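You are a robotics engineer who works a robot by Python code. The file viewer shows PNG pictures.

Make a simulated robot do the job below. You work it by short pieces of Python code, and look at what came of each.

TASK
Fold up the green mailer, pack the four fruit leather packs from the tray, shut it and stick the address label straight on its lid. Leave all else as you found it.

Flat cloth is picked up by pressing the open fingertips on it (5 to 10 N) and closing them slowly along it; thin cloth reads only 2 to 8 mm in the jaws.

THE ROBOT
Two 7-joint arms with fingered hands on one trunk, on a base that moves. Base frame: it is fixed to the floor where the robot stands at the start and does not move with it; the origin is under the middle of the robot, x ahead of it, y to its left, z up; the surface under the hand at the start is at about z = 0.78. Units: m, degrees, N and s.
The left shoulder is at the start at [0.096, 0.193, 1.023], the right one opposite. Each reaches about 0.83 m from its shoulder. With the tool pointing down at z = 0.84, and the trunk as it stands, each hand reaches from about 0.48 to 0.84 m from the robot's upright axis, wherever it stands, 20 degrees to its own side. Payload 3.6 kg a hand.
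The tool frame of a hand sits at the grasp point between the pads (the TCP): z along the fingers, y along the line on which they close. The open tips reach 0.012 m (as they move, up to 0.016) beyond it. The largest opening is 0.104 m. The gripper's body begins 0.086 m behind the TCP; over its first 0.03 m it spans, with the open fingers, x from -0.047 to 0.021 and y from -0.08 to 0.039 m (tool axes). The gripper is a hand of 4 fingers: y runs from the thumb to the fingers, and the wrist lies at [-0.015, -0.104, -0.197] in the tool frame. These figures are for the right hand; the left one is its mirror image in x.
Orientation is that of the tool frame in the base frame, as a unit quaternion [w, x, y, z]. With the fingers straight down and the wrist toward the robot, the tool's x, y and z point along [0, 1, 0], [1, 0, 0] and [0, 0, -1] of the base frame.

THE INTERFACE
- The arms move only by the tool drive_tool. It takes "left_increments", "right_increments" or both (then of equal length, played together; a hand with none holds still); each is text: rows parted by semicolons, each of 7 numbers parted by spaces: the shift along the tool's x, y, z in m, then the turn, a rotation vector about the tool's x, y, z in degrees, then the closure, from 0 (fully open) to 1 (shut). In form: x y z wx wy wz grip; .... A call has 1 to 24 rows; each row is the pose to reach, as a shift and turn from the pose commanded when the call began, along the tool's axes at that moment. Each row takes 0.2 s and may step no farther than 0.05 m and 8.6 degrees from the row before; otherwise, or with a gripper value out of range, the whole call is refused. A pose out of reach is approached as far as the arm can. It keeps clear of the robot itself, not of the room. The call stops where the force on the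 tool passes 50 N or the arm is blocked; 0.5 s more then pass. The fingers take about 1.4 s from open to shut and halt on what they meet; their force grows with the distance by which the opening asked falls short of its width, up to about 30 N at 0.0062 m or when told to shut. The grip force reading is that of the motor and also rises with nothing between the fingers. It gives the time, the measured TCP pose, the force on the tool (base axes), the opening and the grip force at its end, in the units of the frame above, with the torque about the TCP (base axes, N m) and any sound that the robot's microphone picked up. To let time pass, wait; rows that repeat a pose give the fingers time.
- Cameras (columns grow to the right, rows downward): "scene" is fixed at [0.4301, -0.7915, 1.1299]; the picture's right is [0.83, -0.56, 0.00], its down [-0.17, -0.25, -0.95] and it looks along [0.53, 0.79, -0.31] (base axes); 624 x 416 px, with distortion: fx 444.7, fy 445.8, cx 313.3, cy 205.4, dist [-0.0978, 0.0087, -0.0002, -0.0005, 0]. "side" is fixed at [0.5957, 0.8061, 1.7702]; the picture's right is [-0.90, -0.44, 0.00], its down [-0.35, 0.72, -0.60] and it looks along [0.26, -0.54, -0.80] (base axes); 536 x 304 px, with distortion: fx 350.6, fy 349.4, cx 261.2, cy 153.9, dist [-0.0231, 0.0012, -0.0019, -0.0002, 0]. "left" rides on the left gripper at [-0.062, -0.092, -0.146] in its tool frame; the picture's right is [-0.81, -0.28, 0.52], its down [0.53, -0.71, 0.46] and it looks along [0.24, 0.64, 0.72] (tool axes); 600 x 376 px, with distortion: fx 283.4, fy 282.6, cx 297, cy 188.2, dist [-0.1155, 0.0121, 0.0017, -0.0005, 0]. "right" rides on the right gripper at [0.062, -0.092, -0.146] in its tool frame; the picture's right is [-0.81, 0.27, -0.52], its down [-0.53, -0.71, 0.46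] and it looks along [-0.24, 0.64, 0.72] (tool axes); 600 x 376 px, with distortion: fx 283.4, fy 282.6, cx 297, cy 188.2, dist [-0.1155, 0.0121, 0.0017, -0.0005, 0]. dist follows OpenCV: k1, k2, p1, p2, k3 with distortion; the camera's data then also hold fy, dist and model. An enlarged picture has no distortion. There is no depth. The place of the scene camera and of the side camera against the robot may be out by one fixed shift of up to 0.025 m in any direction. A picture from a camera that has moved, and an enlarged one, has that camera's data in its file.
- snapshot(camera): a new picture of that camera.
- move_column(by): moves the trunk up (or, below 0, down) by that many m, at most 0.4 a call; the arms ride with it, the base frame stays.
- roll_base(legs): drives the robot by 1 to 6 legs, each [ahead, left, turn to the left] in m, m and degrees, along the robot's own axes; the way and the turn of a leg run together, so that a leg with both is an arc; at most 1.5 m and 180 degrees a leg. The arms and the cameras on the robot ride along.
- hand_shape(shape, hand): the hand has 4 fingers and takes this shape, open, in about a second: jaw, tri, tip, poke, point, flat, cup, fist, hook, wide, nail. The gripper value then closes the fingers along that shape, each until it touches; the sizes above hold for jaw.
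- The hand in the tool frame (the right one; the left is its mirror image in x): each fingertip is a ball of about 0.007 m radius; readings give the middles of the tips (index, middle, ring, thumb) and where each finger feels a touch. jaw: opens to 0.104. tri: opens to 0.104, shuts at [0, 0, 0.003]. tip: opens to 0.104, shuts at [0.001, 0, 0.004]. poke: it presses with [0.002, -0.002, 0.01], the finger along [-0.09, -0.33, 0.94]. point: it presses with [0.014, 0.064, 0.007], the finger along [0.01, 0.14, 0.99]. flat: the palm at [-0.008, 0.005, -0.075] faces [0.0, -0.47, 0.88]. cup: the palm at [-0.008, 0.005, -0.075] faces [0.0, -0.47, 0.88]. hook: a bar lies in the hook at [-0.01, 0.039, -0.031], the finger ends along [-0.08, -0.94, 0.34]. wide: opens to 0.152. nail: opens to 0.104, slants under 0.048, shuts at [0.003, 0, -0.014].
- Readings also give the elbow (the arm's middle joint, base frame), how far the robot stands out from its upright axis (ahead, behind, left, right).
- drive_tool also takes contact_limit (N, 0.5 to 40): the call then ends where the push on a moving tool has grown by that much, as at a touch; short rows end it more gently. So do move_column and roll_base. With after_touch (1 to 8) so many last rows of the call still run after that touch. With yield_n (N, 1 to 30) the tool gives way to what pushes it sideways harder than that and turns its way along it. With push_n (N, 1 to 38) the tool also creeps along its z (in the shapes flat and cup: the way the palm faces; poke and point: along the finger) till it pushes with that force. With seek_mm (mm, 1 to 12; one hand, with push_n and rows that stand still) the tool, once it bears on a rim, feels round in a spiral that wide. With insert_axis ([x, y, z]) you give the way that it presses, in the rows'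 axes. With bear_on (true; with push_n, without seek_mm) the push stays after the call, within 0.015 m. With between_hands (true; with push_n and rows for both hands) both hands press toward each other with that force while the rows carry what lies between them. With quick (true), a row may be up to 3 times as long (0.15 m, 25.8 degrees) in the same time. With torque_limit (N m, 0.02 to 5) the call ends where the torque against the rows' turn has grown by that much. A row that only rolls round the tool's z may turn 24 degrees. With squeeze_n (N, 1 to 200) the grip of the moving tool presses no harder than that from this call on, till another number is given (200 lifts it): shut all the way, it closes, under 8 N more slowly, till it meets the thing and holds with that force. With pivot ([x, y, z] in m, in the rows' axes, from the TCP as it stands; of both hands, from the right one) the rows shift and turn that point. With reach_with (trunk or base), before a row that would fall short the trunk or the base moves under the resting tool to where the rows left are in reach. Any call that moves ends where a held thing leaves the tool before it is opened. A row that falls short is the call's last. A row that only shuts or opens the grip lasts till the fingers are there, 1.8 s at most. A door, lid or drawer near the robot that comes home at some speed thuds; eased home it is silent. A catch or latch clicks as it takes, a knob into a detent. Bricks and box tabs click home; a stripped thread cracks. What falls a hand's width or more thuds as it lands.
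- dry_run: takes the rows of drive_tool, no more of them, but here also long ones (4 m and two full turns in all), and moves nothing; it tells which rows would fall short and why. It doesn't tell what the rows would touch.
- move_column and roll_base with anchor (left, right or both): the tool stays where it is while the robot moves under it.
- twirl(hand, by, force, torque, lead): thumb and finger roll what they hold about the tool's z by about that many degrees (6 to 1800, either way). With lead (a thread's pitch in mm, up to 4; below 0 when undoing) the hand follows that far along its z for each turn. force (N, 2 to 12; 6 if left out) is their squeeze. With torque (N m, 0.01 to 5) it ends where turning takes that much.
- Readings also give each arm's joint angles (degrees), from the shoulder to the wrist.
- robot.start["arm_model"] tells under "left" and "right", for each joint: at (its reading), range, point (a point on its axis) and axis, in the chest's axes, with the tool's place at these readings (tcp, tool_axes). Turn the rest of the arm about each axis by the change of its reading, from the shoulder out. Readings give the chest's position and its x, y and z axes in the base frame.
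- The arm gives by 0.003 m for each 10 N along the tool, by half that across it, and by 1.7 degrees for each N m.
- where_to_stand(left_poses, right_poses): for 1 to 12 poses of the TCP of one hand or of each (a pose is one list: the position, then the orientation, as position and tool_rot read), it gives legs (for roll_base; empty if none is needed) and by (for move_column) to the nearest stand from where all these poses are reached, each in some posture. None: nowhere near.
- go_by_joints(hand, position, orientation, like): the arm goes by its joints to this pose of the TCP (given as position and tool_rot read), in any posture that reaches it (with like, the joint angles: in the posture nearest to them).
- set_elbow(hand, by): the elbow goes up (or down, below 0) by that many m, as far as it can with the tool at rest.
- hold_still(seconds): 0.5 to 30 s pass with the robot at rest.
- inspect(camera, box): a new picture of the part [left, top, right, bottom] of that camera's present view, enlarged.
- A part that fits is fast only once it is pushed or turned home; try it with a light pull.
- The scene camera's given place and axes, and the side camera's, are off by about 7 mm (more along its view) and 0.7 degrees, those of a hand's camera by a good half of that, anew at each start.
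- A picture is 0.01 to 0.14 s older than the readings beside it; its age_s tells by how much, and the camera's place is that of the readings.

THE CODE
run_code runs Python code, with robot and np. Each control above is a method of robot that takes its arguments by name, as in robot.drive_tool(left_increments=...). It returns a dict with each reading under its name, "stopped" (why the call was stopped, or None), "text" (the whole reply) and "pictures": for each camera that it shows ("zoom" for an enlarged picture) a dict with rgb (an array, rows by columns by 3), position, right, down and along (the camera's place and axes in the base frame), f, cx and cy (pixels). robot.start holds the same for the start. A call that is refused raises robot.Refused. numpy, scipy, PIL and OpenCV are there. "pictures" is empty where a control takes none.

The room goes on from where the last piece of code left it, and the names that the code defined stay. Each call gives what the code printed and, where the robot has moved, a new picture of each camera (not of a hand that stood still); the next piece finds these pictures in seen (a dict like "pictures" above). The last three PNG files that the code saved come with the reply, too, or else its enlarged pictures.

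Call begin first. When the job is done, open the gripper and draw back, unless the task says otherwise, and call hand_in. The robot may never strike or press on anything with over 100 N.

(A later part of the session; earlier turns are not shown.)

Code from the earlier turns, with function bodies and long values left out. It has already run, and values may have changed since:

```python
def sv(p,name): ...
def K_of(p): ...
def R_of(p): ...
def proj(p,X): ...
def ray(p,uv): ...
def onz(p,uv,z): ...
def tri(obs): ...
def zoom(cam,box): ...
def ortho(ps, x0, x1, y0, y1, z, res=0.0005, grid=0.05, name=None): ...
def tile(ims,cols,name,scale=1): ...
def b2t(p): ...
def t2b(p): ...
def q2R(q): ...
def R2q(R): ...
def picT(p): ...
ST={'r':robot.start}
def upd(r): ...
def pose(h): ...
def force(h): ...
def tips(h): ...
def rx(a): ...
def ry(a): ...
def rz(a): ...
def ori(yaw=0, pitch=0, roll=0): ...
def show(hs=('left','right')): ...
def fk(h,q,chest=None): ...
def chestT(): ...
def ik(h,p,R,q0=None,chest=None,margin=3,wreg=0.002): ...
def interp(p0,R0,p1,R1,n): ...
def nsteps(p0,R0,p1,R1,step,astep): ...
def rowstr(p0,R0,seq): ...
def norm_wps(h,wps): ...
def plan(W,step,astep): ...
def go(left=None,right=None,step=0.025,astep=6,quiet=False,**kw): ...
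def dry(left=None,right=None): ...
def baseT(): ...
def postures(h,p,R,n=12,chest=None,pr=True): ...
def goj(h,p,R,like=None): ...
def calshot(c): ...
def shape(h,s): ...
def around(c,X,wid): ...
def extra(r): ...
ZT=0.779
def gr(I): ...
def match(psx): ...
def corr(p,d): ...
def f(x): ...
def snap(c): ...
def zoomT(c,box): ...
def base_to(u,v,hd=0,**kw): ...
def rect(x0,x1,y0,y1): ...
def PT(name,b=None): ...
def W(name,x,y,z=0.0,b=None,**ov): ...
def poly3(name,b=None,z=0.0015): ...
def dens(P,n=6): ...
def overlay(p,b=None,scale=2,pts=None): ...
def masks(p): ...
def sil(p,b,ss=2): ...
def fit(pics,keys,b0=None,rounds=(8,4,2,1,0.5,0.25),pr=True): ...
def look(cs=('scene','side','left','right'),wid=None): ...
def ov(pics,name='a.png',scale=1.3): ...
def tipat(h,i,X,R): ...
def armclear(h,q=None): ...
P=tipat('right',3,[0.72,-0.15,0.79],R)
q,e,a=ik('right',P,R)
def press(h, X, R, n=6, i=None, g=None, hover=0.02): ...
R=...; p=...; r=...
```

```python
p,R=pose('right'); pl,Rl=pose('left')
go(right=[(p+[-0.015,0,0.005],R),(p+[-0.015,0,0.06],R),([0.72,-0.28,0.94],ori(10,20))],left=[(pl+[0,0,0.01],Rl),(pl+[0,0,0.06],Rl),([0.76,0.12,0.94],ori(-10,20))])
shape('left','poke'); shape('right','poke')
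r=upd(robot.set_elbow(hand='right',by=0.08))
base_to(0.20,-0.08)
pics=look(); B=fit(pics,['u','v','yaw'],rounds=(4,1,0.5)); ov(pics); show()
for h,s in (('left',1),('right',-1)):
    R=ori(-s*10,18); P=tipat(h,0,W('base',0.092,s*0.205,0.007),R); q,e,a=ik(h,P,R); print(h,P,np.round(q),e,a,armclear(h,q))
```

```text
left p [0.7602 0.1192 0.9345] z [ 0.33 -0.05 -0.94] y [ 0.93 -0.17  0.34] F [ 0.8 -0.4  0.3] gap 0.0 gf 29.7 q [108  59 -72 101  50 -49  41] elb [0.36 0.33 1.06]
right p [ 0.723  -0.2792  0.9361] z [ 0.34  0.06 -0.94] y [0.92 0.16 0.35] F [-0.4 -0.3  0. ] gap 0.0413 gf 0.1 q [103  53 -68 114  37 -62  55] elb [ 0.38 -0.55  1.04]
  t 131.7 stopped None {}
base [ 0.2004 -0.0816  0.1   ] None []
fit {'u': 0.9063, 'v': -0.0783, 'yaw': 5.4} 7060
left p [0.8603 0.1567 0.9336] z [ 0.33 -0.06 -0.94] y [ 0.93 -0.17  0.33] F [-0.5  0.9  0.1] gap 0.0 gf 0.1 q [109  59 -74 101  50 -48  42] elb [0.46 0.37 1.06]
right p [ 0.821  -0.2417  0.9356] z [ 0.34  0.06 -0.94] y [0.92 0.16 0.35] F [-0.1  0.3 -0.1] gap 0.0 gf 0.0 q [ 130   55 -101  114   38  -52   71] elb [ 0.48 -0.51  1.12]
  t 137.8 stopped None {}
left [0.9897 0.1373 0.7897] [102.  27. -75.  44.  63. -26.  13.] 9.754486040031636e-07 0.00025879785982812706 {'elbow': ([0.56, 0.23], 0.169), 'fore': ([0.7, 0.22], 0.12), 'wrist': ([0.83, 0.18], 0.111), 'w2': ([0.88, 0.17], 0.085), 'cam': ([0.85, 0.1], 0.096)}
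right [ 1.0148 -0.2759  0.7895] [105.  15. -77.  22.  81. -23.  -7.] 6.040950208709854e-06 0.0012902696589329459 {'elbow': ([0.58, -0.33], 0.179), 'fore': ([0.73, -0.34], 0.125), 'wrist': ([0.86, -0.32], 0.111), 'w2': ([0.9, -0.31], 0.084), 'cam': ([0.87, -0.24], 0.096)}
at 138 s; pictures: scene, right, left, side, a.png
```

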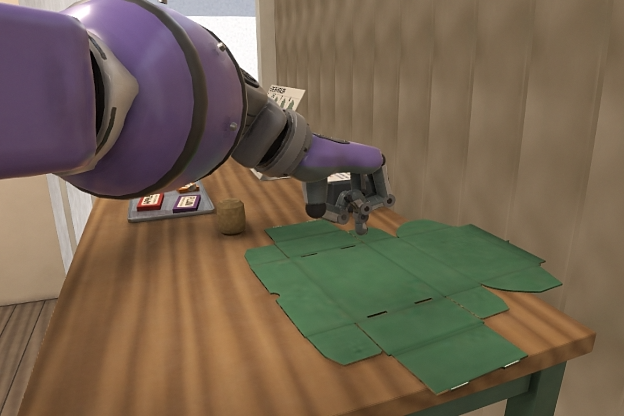

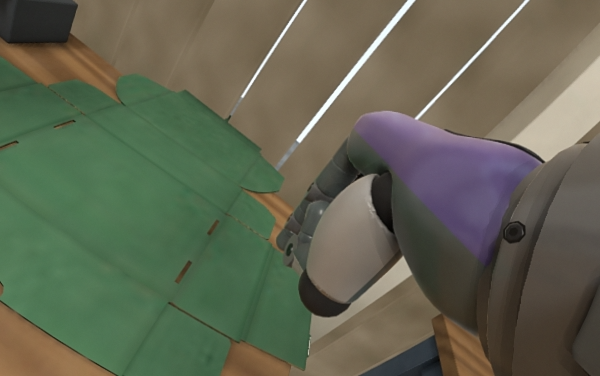

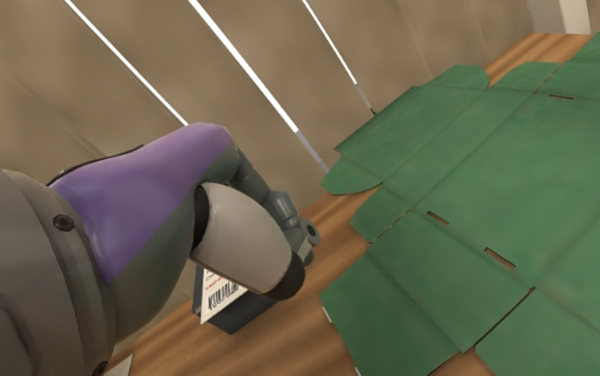

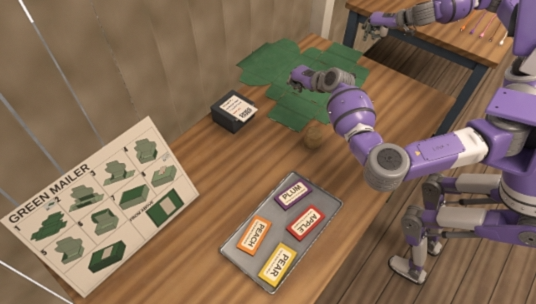

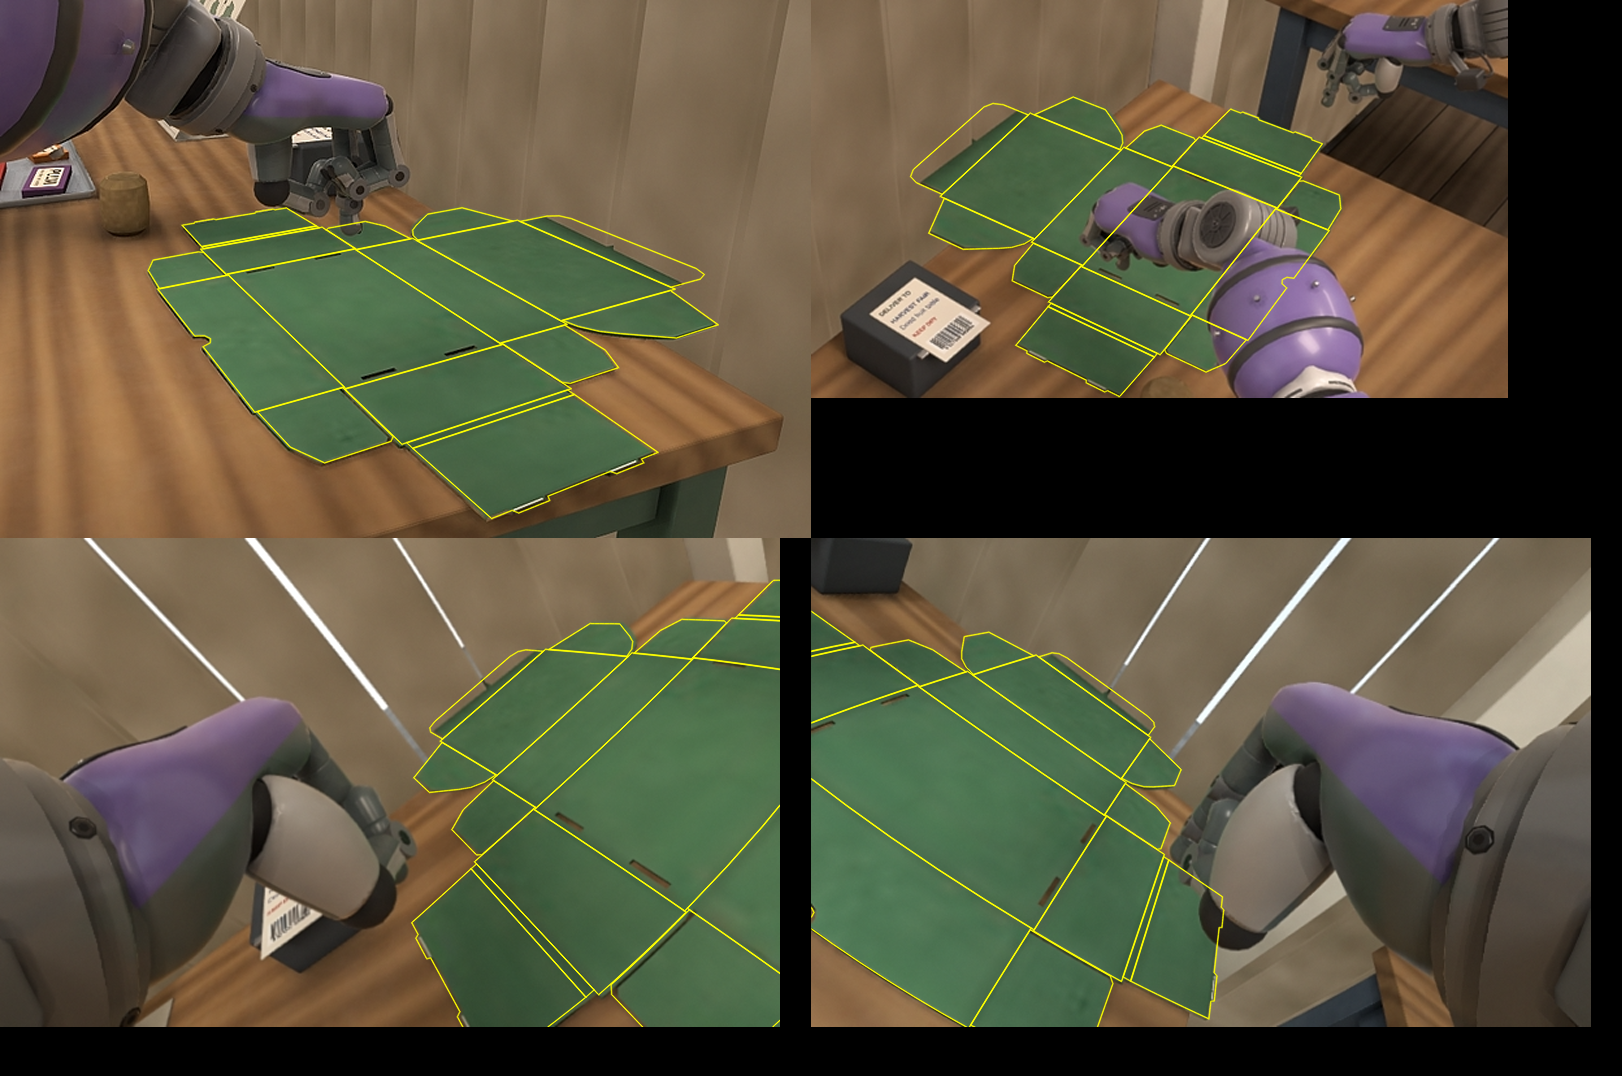

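```python
RP={'left':ori(-8,18),'right':ori(8,18)}; SG={'left':1,'right':-1}
def both(f,**kw): return go(left=f('left'),right=f('right'),**kw)
both(lambda h:(tipat(h,0,W('base',0.094,SG[h]*0.206,0.04),RP[h]),RP[h]))
both(lambda h:(tipat(h,0,W('base',0.094,SG[h]*0.206,0.018),RP[h]),RP[h]),quiet=True)
ZP={}
for h in ('left','right'):
    go(**{h:(tipat(h,0,W('base',0.094,SG[h]*0.206,-0.002),RP[h]),RP[h])},step=0.002,contact_limit=2); ZP[h]=pose(h)[0][2]; print(tips(h)[0])
def cage(u,v,yaw):
    b=dict(B,u=u,v=v,yaw=yaw)
    def f(h):
        P=tipat(h,0,W('base',0.085,SG[h]*0.2,0,b=b),RP[h]); P[2]=ZP[h]-0.0005; return (P,RP[h])
    return f
both(cage(B['u'],B['v'],B['yaw']),step=0.004)
both(cage(0.87,-0.11,0),step=0.006)
pics=look(); B.update(u=0.87,v=-0.11,yaw=0); B=fit(pics,['u','v','yaw'],rounds=(4,1,0.5)); ov(pics)
```

```text
left p [0.9907 0.1401 0.8249] z [ 0.31 -0.04 -0.95] y [ 0.94 -0.14  0.31] F [-0.5  0.2  0.7] gap 0.0 gf 0.0 q [105  30 -76  50  57 -30  22] elb [0.55 0.24 1.02]
right p [ 1.0166 -0.2772  0.8231] z [ 0.31  0.04 -0.95] y [0.94 0.13 0.31] F [-0.3 -0.7  0. ] gap 0.0 gf 0.0 q [ 114   19 -103   33   86  -20   15] elb [ 0.58 -0.35  1.05]
  t 140.7 stopped None {}
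   STOPPED stopped in row 8 (left hand): the force on the tool changed by as much as was asked; the commanded pose now lies on the row's line, as far along as the tool got
left p [0.9906 0.1384 0.7903] z [ 0.31 -0.04 -0.95] y [ 0.94 -0.14  0.31] F [-0.2  0.8  0.1] gap 0.0 gf 0.1 q [102  27 -76  44  58 -26  19] elb [0.56 0.23 1.  ]
  t 143.6 stopped stopped in row 8 (left hand): the force on the tool changed by as much as was asked; the commanded pose now lies on the row's line, as far along as the tool got {}
[0.9838 0.1363 0.7881]
   >> ['right_touch: [[0.0043, 0.0023, 0.011], -, -, -]']
   STOPPED stopped in row 9 (right hand): the force on the tool changed by as much as was asked; the commanded pose now lies on the row's line, as far along as the tool got
right p [ 1.016  -0.2774  0.7893] z [ 0.31  0.05 -0.95] y [0.94 0.13 0.31] F [ 0.  -0.6  0. ] gap 0.0 gf 0.1 q [108  14 -94  22  94 -19  -2] elb [ 0.58 -0.32  1.02]
  t 146.0 stopped stopped in row 9 (right hand): the force on the tool changed by as much as was asked; the commanded pose now lies on the row's line, as far along as the tool got {'right_touch': [[0.0043, 0.0023, 0.011], None, None, None]}
[ 1.0185 -0.2753  0.7873]
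   >> ['right_touch: [[0.0042, 0.0054, 0.0113], -, -, -]']
left p [0.9807 0.1313 0.7893] z [ 0.31 -0.04 -0.95] y [ 0.94 -0.13  0.31] F [-0.5 -0.   0.2] gap 0.0 gf 0.0 q [101  30 -76  51  51 -28  26] elb [0.55 0.24 1.  ]
right p [ 1.0086 -0.2705  0.7878] z [ 0.3   0.04 -0.95] y [0.94 0.14 0.3 ] F [ 0.8 -0.1  2.5] gap 0.0 gf 0.1 q [ 111   18 -103   32   83  -18   18] elb [ 0.58 -0.35  1.03]
  t 147.2 stopped None {'right_touch': [[0.0042, 0.0054, 0.0113], None, None, None]}
left p [0.9626 0.0925 0.7892] z [ 0.3  -0.04 -0.95] y [ 0.94 -0.13  0.3 ] F [ 0.   0.4 -0.2] gap 0.0 gf 0.0 q [ 98  30 -73  61  39 -34  39] elb [0.55 0.24 0.99]
right p [ 0.9504 -0.3133  0.7903] z [ 0.3   0.04 -0.95] y [0.94 0.13 0.3 ] F [ 0.3  0.1 -0.2] gap 0.0 gf 0.1 q [ 113   38 -104   63   47  -21   54] elb [ 0.54 -0.45  1.05]
  t 150.1 stopped None {}
fit {'u': 0.877, 'v': -0.103, 'yaw': -1.3} 5254
at 150 s; pictures: scene, right, left, side, a.png
```

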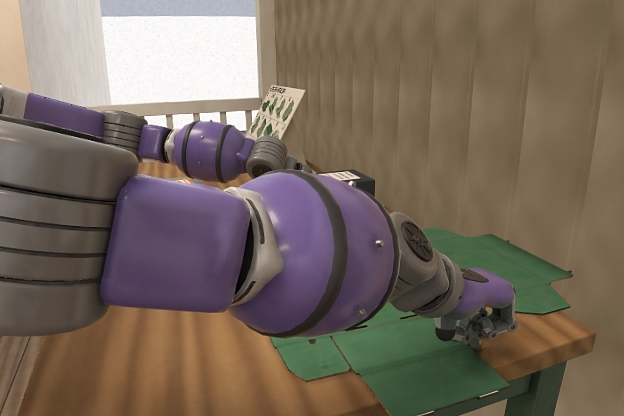

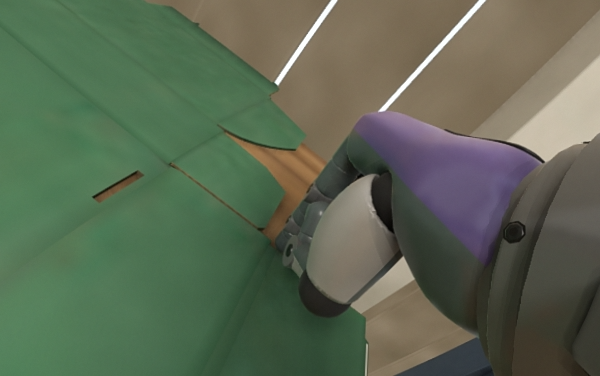

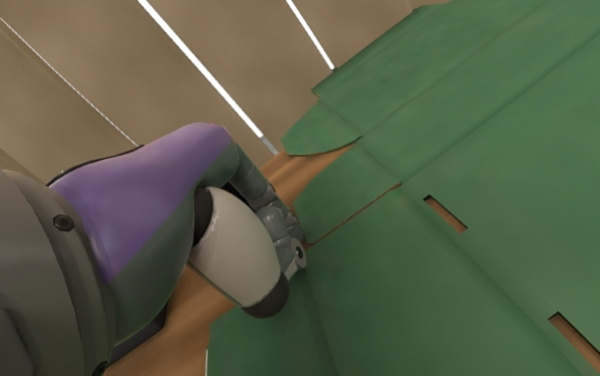

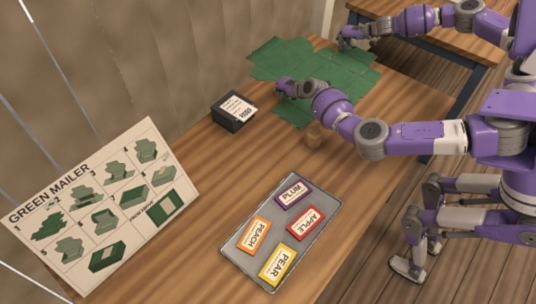

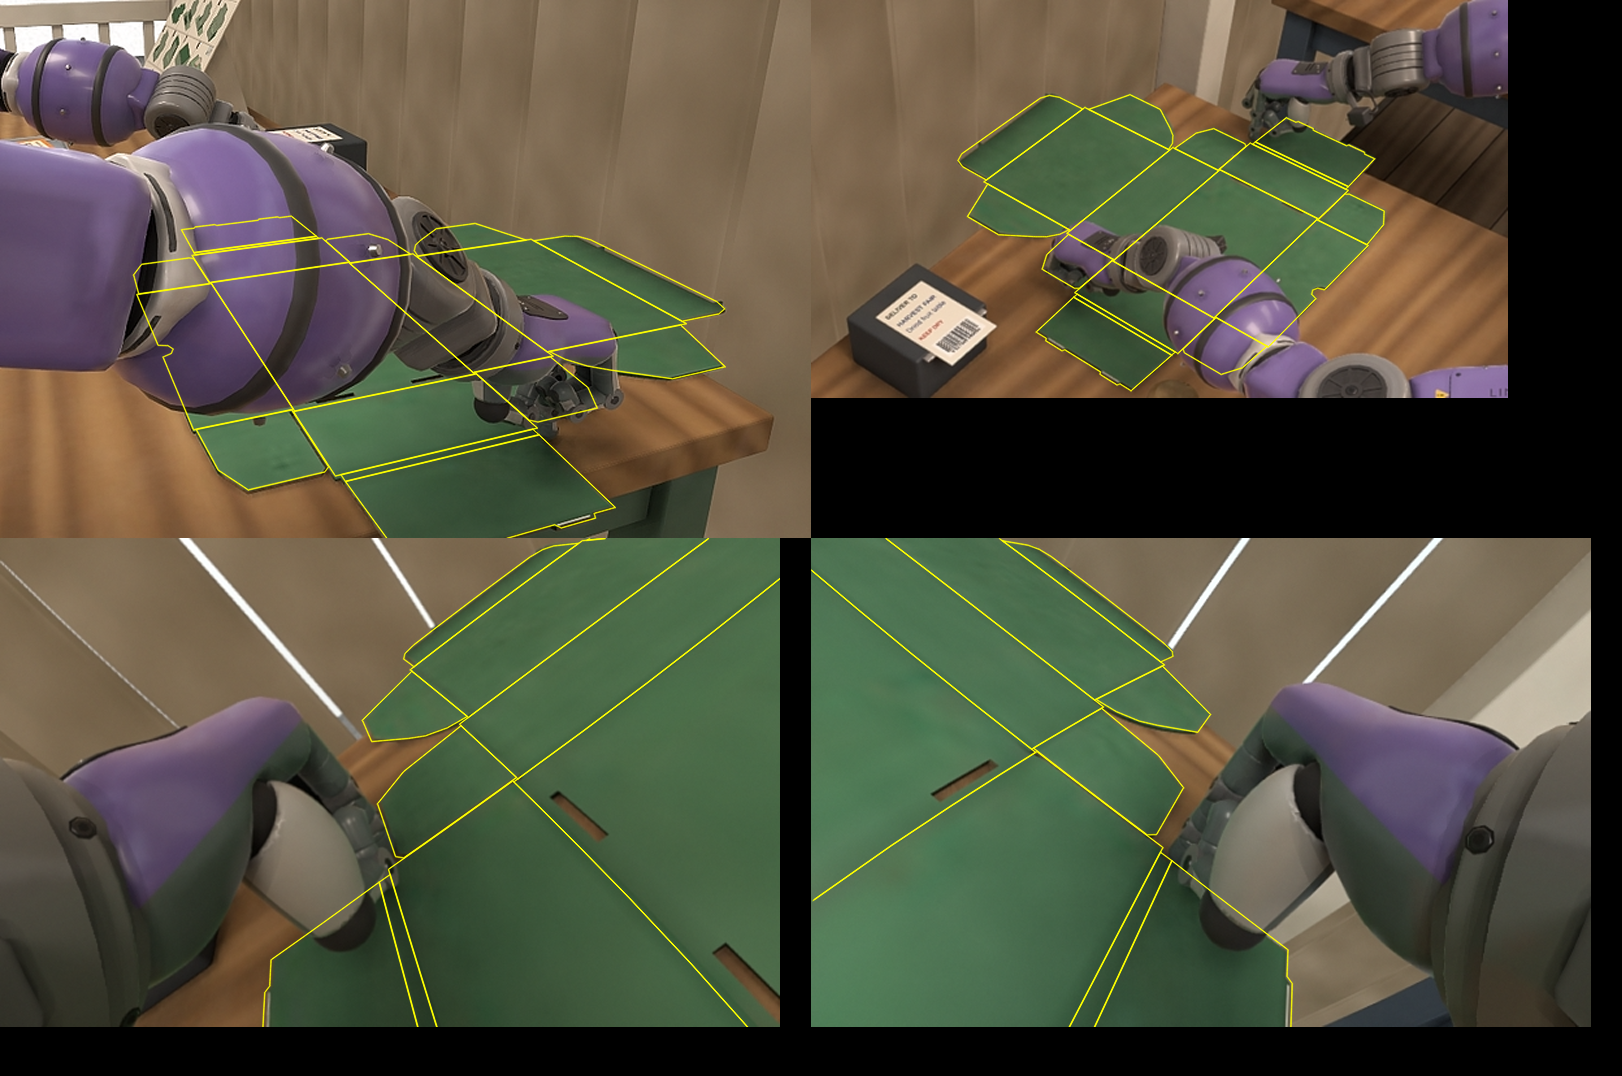

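```python
ZP={'left':0.7885,'right':0.7885}
both(cage(0.866,-0.145,0.8),step=0.006)
pics=look(('side','left','right')); B.update(u=0.872,v=-0.138,yaw=0); B=fit(pics,['u','v','yaw'],rounds=(2,0.5))
if abs(B['v']+0.138)<0.008:
    both(cage(0.72,-0.147,0.8),step=0.010)
    pics=look(); B.update(u=0.726,v=-0.14,yaw=0); B=fit(pics,['u','v','yaw','outR','spR'],rounds=(4,1,0.5))
ov(pics); print(armclear('left'),armclear('right'))
```

```text
>> ['left_touch: [[-0.0051, -0.0031, 0.0069], -, -, -]', 'right_touch: [[0.0044, 0.0028, 0.0114], -, -, -]']
left p [0.9337 0.0595 0.79  ] z [ 0.31 -0.04 -0.95] y [ 0.94 -0.13  0.31] F [1.3 1.4 2.5] gap 0.0 gf 0.1 q [ 96  32 -73  72  28 -41  50] elb [0.53 0.25 0.98]
right p [ 0.9551 -0.3457  0.7876] z [ 0.31  0.04 -0.95] y [0.94 0.13 0.31] F [-0.4  0.5  2. ] gap 0.0 gf 0.0 q [ 114   39 -107   60   55  -16   47] elb [ 0.53 -0.45  1.05]
  t 152.2 stopped None {'left_touch': [[-0.0051, -0.0031, 0.0069], None, None, None], 'right_touch': [[0.0044, 0.0028, 0.0114], None, None, None]}
fit {'u': 0.8615, 'v': -0.145, 'yaw': 2.8} 2901
   >> ['left_touch: [[-0.004, 0.0019, 0.0095], -, -, -]', 'right_touch: [[0.004, -0.0039, 0.0058], -, -, -]']
left p [0.8051 0.0564 0.7887] z [ 0.3  -0.05 -0.95] y [ 0.94 -0.13  0.31] F [0.2 0.9 3.2] gap 0.0 gf 0.1 q [ 84  47 -70 108  15 -56  65] elb [0.47 0.32 0.97]
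right p [ 0.8054 -0.3487  0.7892] z [ 0.31  0.05 -0.95] y [0.94 0.13 0.31] F [ 1.2 -0.1  1.2] gap 0.0 gf 0.1 q [102  65 -94 104  20 -34  72] elb [ 0.43 -0.55  1.05]
  t 155.7 stopped None {'left_touch': [[-0.004, 0.0019, 0.0095], None, None, None], 'right_touch': [[0.004, -0.0039, 0.0058], None, None, None]}
fit {'u': 0.724, 'v': -0.146, 'yaw': 0.9, 'outR': 0.0, 'spR': -0.8} 5438
{'elbow': ([0.47, 0.32], 0.131), 'fore': ([0.57, 0.21], 0.099), 'wrist': ([0.65, 0.09], 0.11), 'w2': ([0.69, 0.09], 0.084), 'cam': ([0.67, 0.01], 0.096)} {'elbow': ([0.43, -0.55], 0.21), 'fore': ([0.55, -0.47], 0.138), 'wrist': ([0.65, -0.39], 0.108), 'w2': ([0.69, -0.38], 0.082), 'cam': ([0.67, -0.31], 0.094)}
at 156 s; pictures: scene, right, left, side, a.png
```

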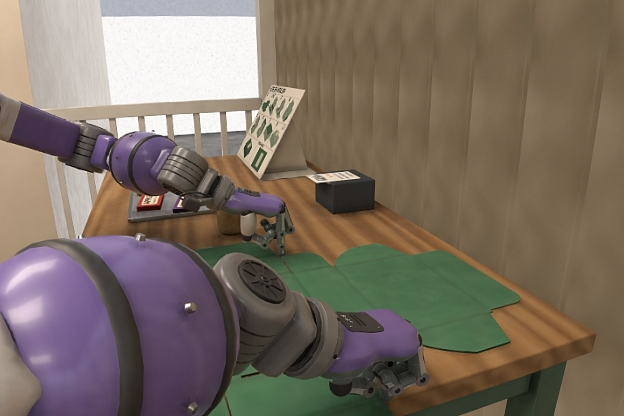

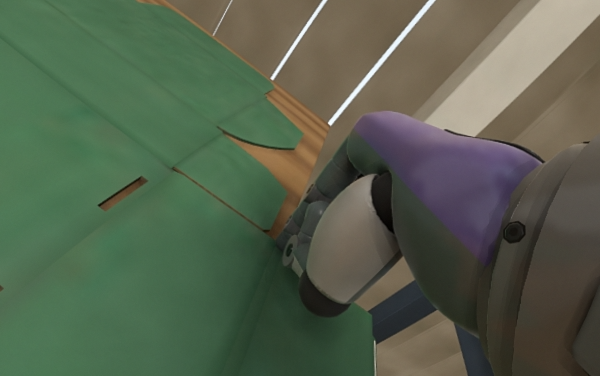

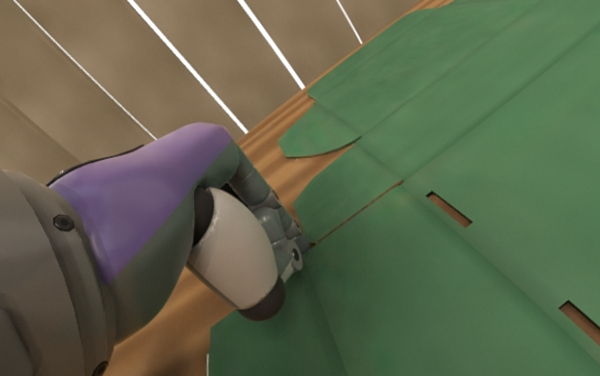

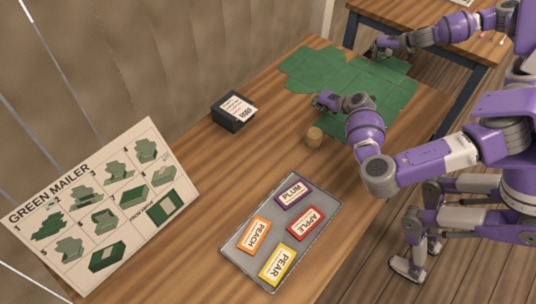

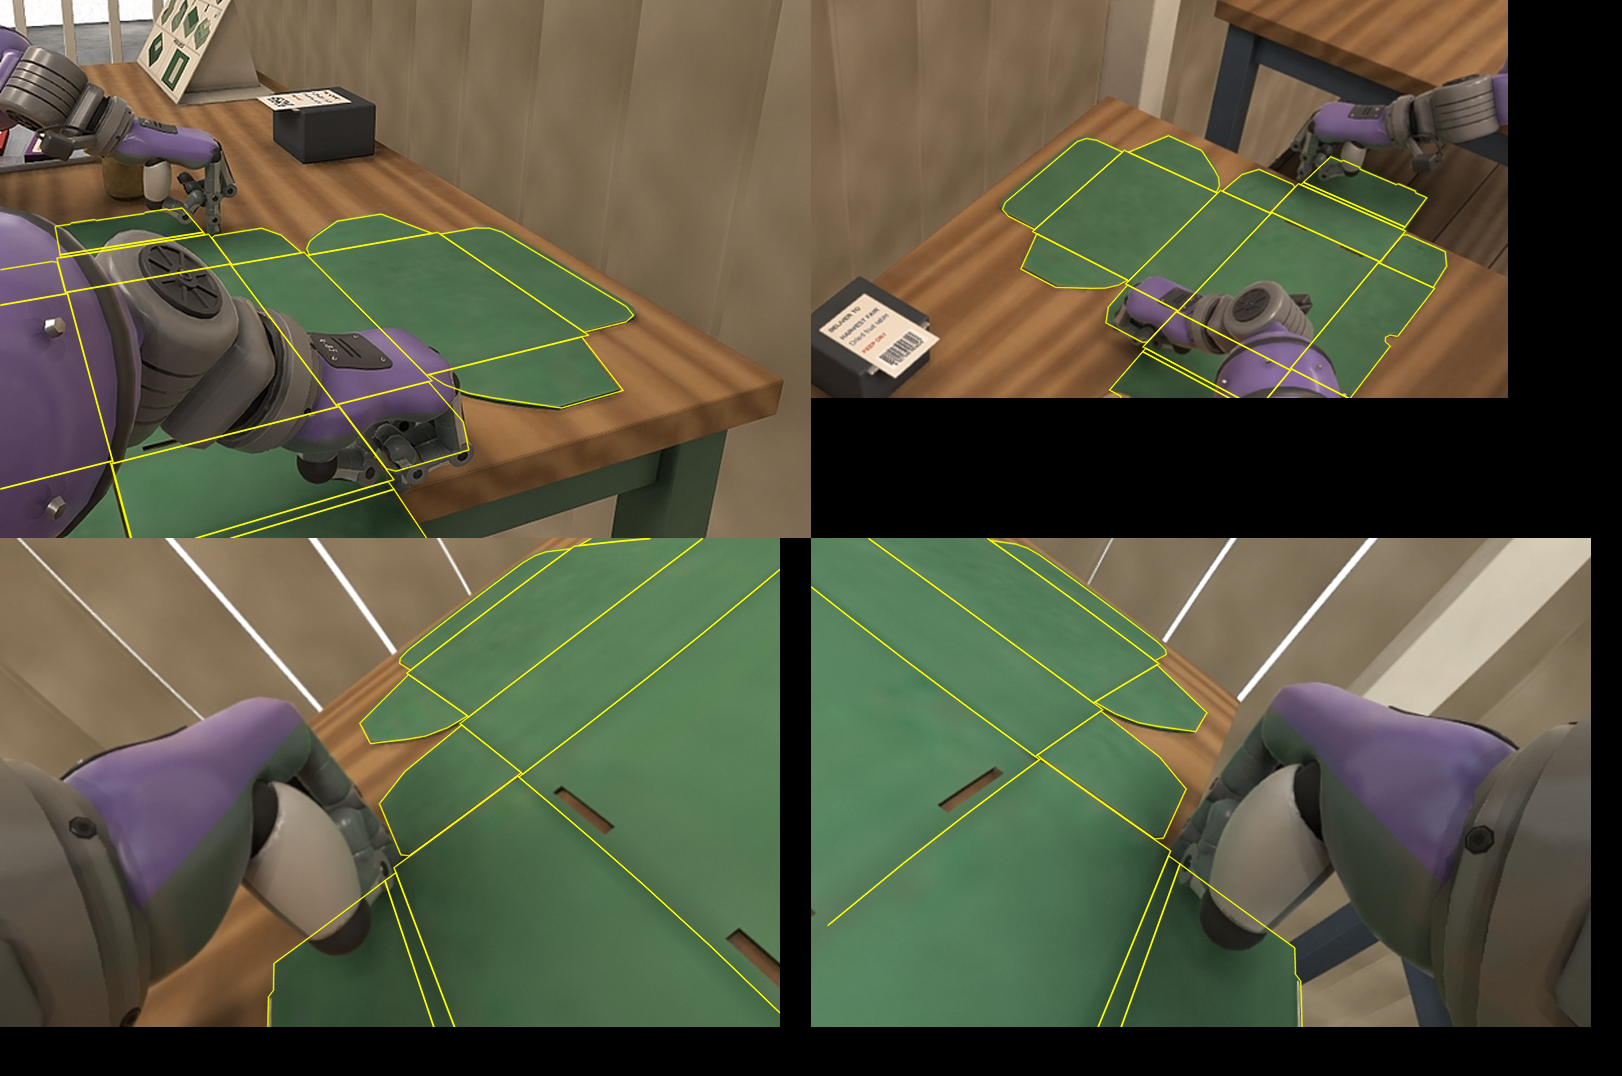

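```python
base_to(0.03,-0.16,anchor='both'); show()
ZP={'left':0.7885,'right':0.7885}
both(cage(0.70,-0.165,0.5),step=0.006)
ZP['right']=0.785
both(cage(0.695,-0.17,0.5),step=0.004)
both(cage(0.60,-0.218,0.3),step=0.008)
pics=look(); B.update(u=0.603,v=-0.216,yaw=0); B=fit(pics,['u','v','yaw','outR'],rounds=(4,1,0.5))
ov(pics); print(armclear('left'),armclear('right'))
```

```text
base [ 0.0283 -0.1605 -0.2   ] None ['left_touch: [[-0.0029, 0.0037, 0.0106], -, -, -]', 'right_touch: [[0.0055, -0.0019, 0.0079], -, -, -]']
left p [0.8049 0.0558 0.7893] z [ 0.3  -0.05 -0.95] y [ 0.94 -0.13  0.31] F [ 0.5 -0.1  2.7] gap 0.0 gf 0.0 q [100  31 -75  53  51 -28  27] elb [0.38 0.17 1.  ]
right p [ 0.8063 -0.3475  0.7892] z [ 0.31  0.05 -0.95] y [0.94 0.13 0.31] F [ 0.2 -0.5  0.9] gap 0.0 gf 0.0 q [ 111   29 -101   54   50  -22   50] elb [ 0.39 -0.48  1.04]
  t 160.8 stopped None {'left_touch': [[-0.0029, 0.0037, 0.0106], None, None, None], 'right_touch': [[0.0055, -0.0019, 0.0079], None, None, None]}
   >> ['left_touch: [[-0.0039, 0.0035, 0.0093], -, -, -]']
left p [0.7776 0.0381 0.788 ] z [ 0.31 -0.05 -0.95] y [ 0.94 -0.13  0.31] F [1.  0.6 3.4] gap 0.0 gf 0.0 q [ 96  35 -72  65  39 -34  39] elb [0.36 0.19 0.99]
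right p [ 0.7849 -0.3665  0.787 ] z [ 0.31  0.04 -0.95] y [0.94 0.13 0.31] F [-0.7 -0.2  0. ] gap 0.0 gf 0.0 q [110  35 -99  62  43 -24  54] elb [ 0.37 -0.51  1.04]
  t 162.5 stopped None {'left_touch': [[-0.0039, 0.0035, 0.0093], None, None, None]}
   >> ['left_touch: [[-0.0037, 0.0031, 0.0092], -, -, -]']
left p [0.7762 0.0344 0.7881] z [ 0.31 -0.04 -0.95] y [ 0.94 -0.13  0.31] F [1.1 0.2 2.7] gap 0.0 gf 0.0 q [ 96  35 -72  67  36 -35  41] elb [0.36 0.19 0.98]
right p [ 0.7807 -0.3725  0.7855] z [ 0.31  0.05 -0.95] y [0.94 0.14 0.31] F [ 0.1  0.  -0.6] gap 0.0 gf 0.0 q [110  36 -99  63  43 -24  54] elb [ 0.37 -0.51  1.04]
  t 163.5 stopped None {'left_touch': [[-0.0037, 0.0031, 0.0092], None, None, None]}
   >> ['left_touch: [[-0.003, 0.0028, 0.0088], -, -, -]']
left p [ 0.6785 -0.0141  0.7876] z [ 0.3  -0.05 -0.95] y [ 0.94 -0.14  0.31] F [-0.4  0.1  2.8] gap 0.0 gf 0.0 q [ 86  43 -69  97  20 -51  58] elb [0.32 0.22 0.97]
right p [ 0.6844 -0.4184  0.7847] z [ 0.31  0.04 -0.95] y [0.94 0.13 0.31] F [1.1 0.3 0.7] gap 0.0 gf 0.0 q [103  56 -93  92  26 -31  66] elb [ 0.29 -0.6   1.04]
  t 166.8 stopped None {'left_touch': [[-0.003, 0.0028, 0.0088], None, None, None]}
fit {'u': 0.6015, 'v': -0.2175, 'yaw': 1.3, 'outR': 0.0} 5481
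{'elbow': ([0.32, 0.23], 0.131), 'fore': ([0.43, 0.13], 0.099), 'wrist': ([0.52, 0.02], 0.109), 'w2': ([0.57, 0.02], 0.082), 'cam': ([0.54, -0.06], 0.094)} {'elbow': ([0.29, -0.6], 0.202), 'fore': ([0.42, -0.53], 0.133), 'wrist': ([0.53, -0.46], 0.105), 'w2': ([0.57, -0.45], 0.078), 'cam': ([0.54, -0.38], 0.09)}
at 167 s; pictures: scene, right, left, side, a.png
```

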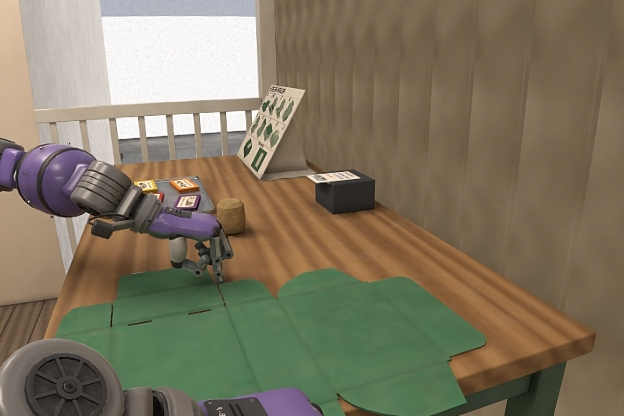

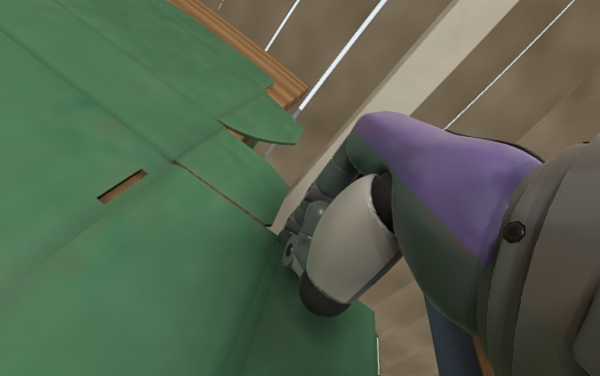

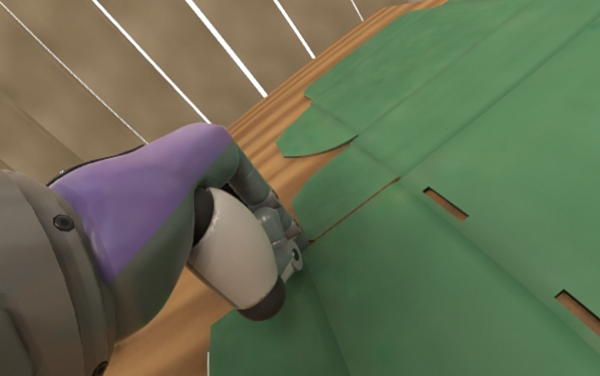

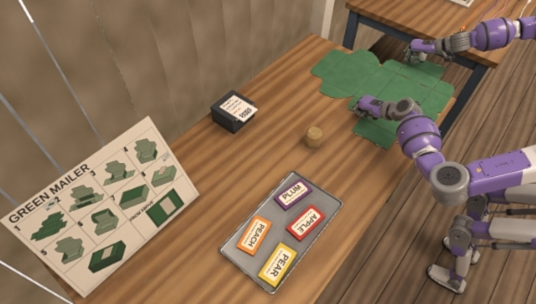

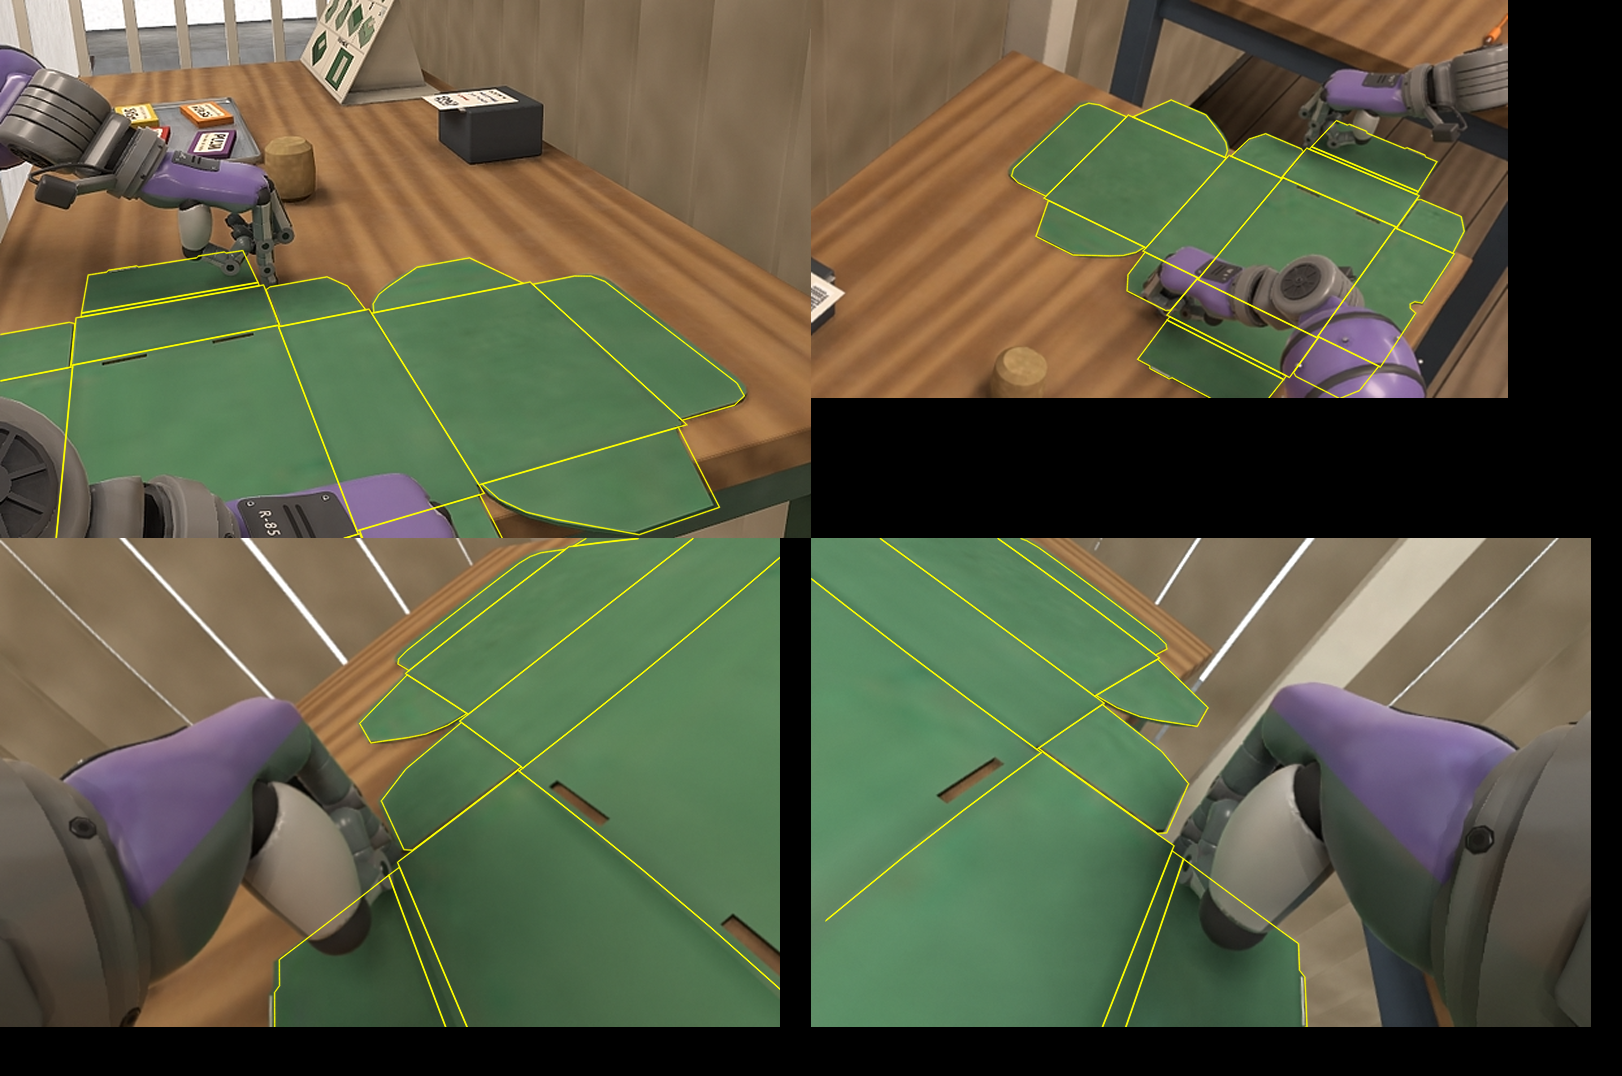

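```python
base_to(-0.12,-0.20,anchor='both'); show()
both(cage(0.476,-0.218,-0.5),step=0.008)
pics=look(('side','left','right')); B.update(u=0.478,v=-0.217,yaw=0); B=fit(pics,['u','v','yaw','outR','front'],rounds=(4,1,0.5))
both(lambda h:(pose(h)[0]+[0.006,SG[h]*0.005,0.05],None),step=0.012)
pics=look(); ov(pics)
```

```text
base [-0.1177 -0.2019  0.    ] None ['left_touch: [[-0.0032, 0.0033, 0.0102], -, -, -]']
left p [ 0.6776 -0.0163  0.7885] z [ 0.3  -0.05 -0.95] y [ 0.94 -0.13  0.3 ] F [0.1 0.6 2.6] gap 0.0 gf 0.0 q [102  22 -74  41  54 -27  22] elb [0.24 0.08 1.  ]
right p [ 0.6853 -0.4196  0.7843] z [ 0.31  0.04 -0.95] y [0.94 0.13 0.31] F [-0.5 -0.4  0.2] gap 0.0 gf 0.0 q [ 110   22 -102   33   87  -16   12] elb [ 0.25 -0.48  1.03]
  t 170.6 stopped None {'left_touch': [[-0.0032, 0.0033, 0.0102], None, None, None]}
   >> ['left_touch: [[-0.0031, 0.0014, 0.0087], -, -, -]']
left p [ 0.5603 -0.0152  0.7897] z [ 0.31 -0.05 -0.95] y [ 0.94 -0.13  0.31] F [ 0.3 -0.   2.7] gap 0.0 gf 0.1 q [ 89  44 -69  89  26 -44  52] elb [0.17 0.19 0.97]
right p [ 0.5587 -0.4206  0.7851] z [ 0.31  0.04 -0.95] y [0.94 0.13 0.31] F [-0.1 -0.7 -0.6] gap 0.0 gf 0.1 q [108  50 -97  89  26 -33  70] elb [ 0.17 -0.61  1.03]
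  t 174.3 stopped None {'left_touch': [[-0.0031, 0.0014, 0.0087], None, None, None]}
fit {'u': 0.477, 'v': -0.2175, 'yaw': 0, 'outR': -0.8, 'front': 1.5} 6729
left p [ 0.5657 -0.0099  0.8377] z [ 0.31 -0.04 -0.95] y [ 0.94 -0.13  0.31] F [-0.2 -0.6 -0.7] gap 0.0 gf 0.1 q [ 94  46 -68  92  33 -48  48] elb [0.18 0.2  1.  ]
right p [ 0.5631 -0.4259  0.8345] z [ 0.31  0.04 -0.95] y [0.94 0.13 0.31] F [0.3 0.5 0.2] gap 0.0 gf 0.1 q [114  52 -98  91  35 -35  63] elb [ 0.17 -0.62  1.06]
  t 175.8 stopped None {}
at 176 s; pictures: scene, right, left, side, a.png
```

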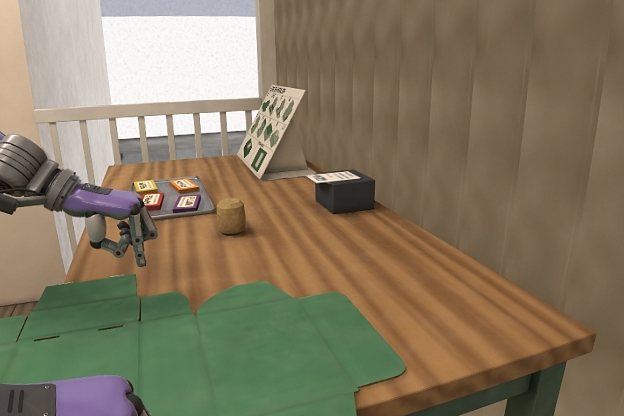

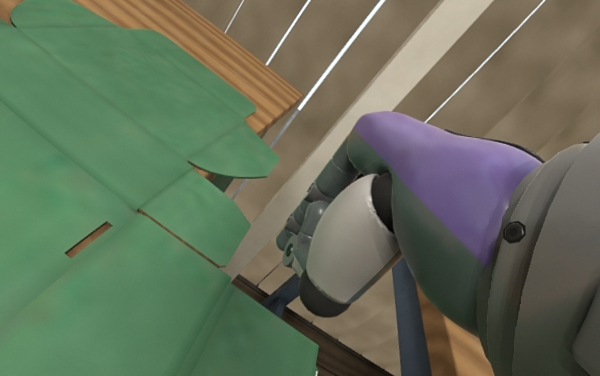

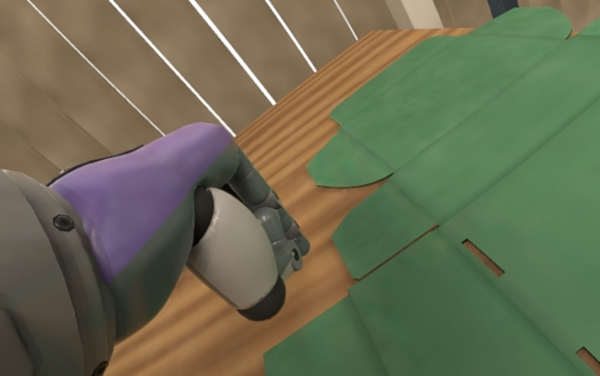

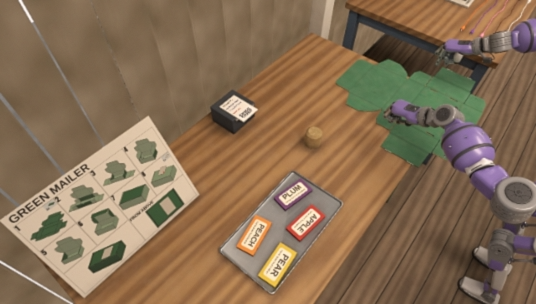

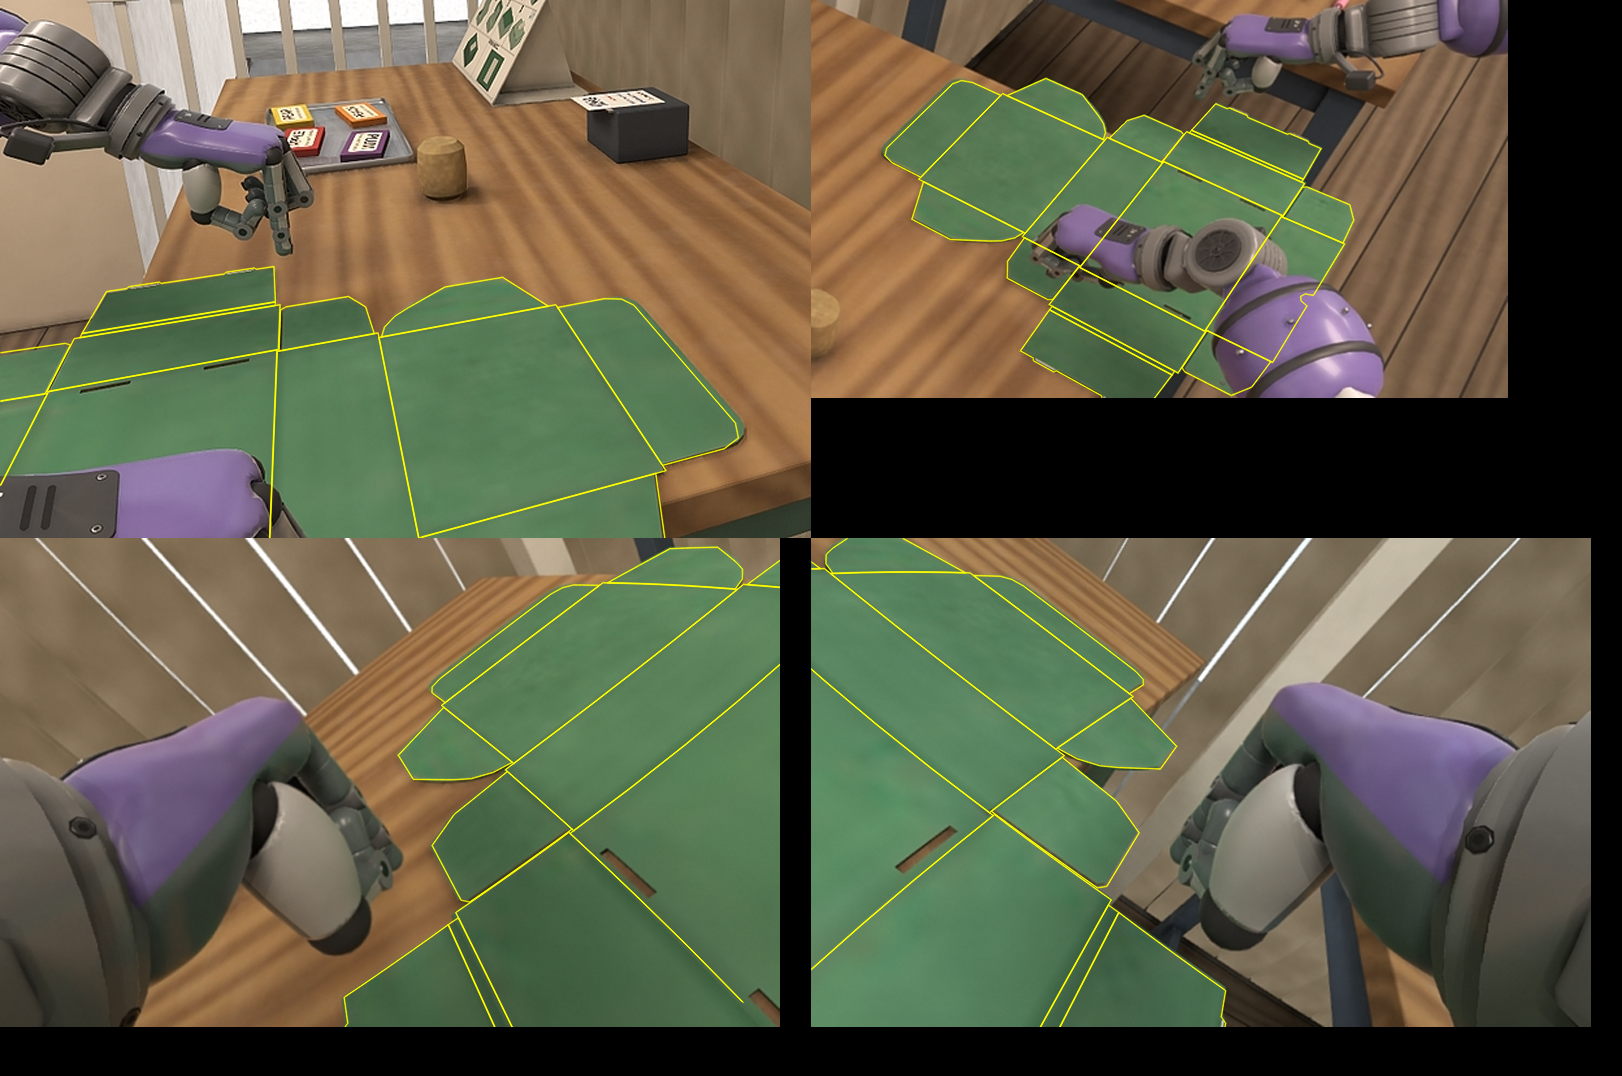

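```python
go(left=([0.53,-0.04,0.90],ori(-35,5)),right=([0.45,-0.42,0.92],ori(10,25)),quiet=True)
shape('left','jaw'); shape('right','point')
base_to(-0.19,-0.22)
print(ST['r']['right_fingertips'])
def chk(h,P,R,q0=None):
    q,e,a=ik(h,P,R,q0); print(h,np.round(P,3),np.round(q).astype(int),round(e,4),round(a,1),{k:v for k,v in armclear(h,q).items() if k in('elbow','fore','wrist')}); return q
chk('left',W('base',0.025,0.10,0.012),ori(-55,0))
for a,pt in ((-8,50),(30,50),(60,45),(90,40),(120,30)):
    R=ori(10,pt); chk('right',tipat('right',0,W('front',-0.142,-0.05,-0.009,front=a),R),R)
```

```text
base [-0.1889 -0.2169  0.1   ] None []
[[0.0138, 0.0616, -0.0004], [-0.0102, -0.0073, -0.0568], [-0.0251, -0.0106, -0.0623], [0.0179, 0.031, -0.0274]]
left [ 0.502 -0.118  0.792] [103  21 -67  46  88 -58 -40] 0.0 0.0 {'elbow': ([0.18, 0.06], 0.176), 'fore': ([0.33, 0.03], 0.145), 'wrist': ([0.45, -0.02], 0.156)}
right [ 0.301 -0.288  0.715] [ 70  41 -99 108 -60 -73 113] 0.0 0.0 {'elbow': ([0.04, -0.59], 0.063), 'fore': ([0.07, -0.47], -0.033), 'wrist': ([0.09, -0.34], -0.072)}
right [ 0.303 -0.288  0.757] [  75   44 -100  117  -55  -75  108] 0.0 0.0 {'elbow': ([0.05, -0.6], 0.083), 'fore': ([0.08, -0.47], -0.002), 'wrist': ([0.09, -0.34], -0.03)}
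right [ 0.319 -0.289  0.788] [ 82  46 -99 123 -41 -74 102] 0.0 0.0 {'elbow': ([0.07, -0.61], 0.11), 'fore': ([0.1, -0.47], 0.038), 'wrist': ([0.11, -0.34], 0.019)}
right [ 0.346 -0.289  0.805] [ 87  46 -95 123 -28 -70  97] 0.0 0.0 {'elbow': ([0.08, -0.61], 0.127), 'fore': ([0.13, -0.47], 0.066), 'wrist': ([0.15, -0.34], 0.055)}
right [ 0.373 -0.29   0.809] [ 95  45 -93 120  -7 -66  90] 0.0 0.0 {'elbow': ([0.1, -0.61], 0.154), 'fore': ([0.16, -0.47], 0.101), 'wrist': ([0.19, -0.34], 0.094)}
at 182 s; pictures: scene, right, left, side
```

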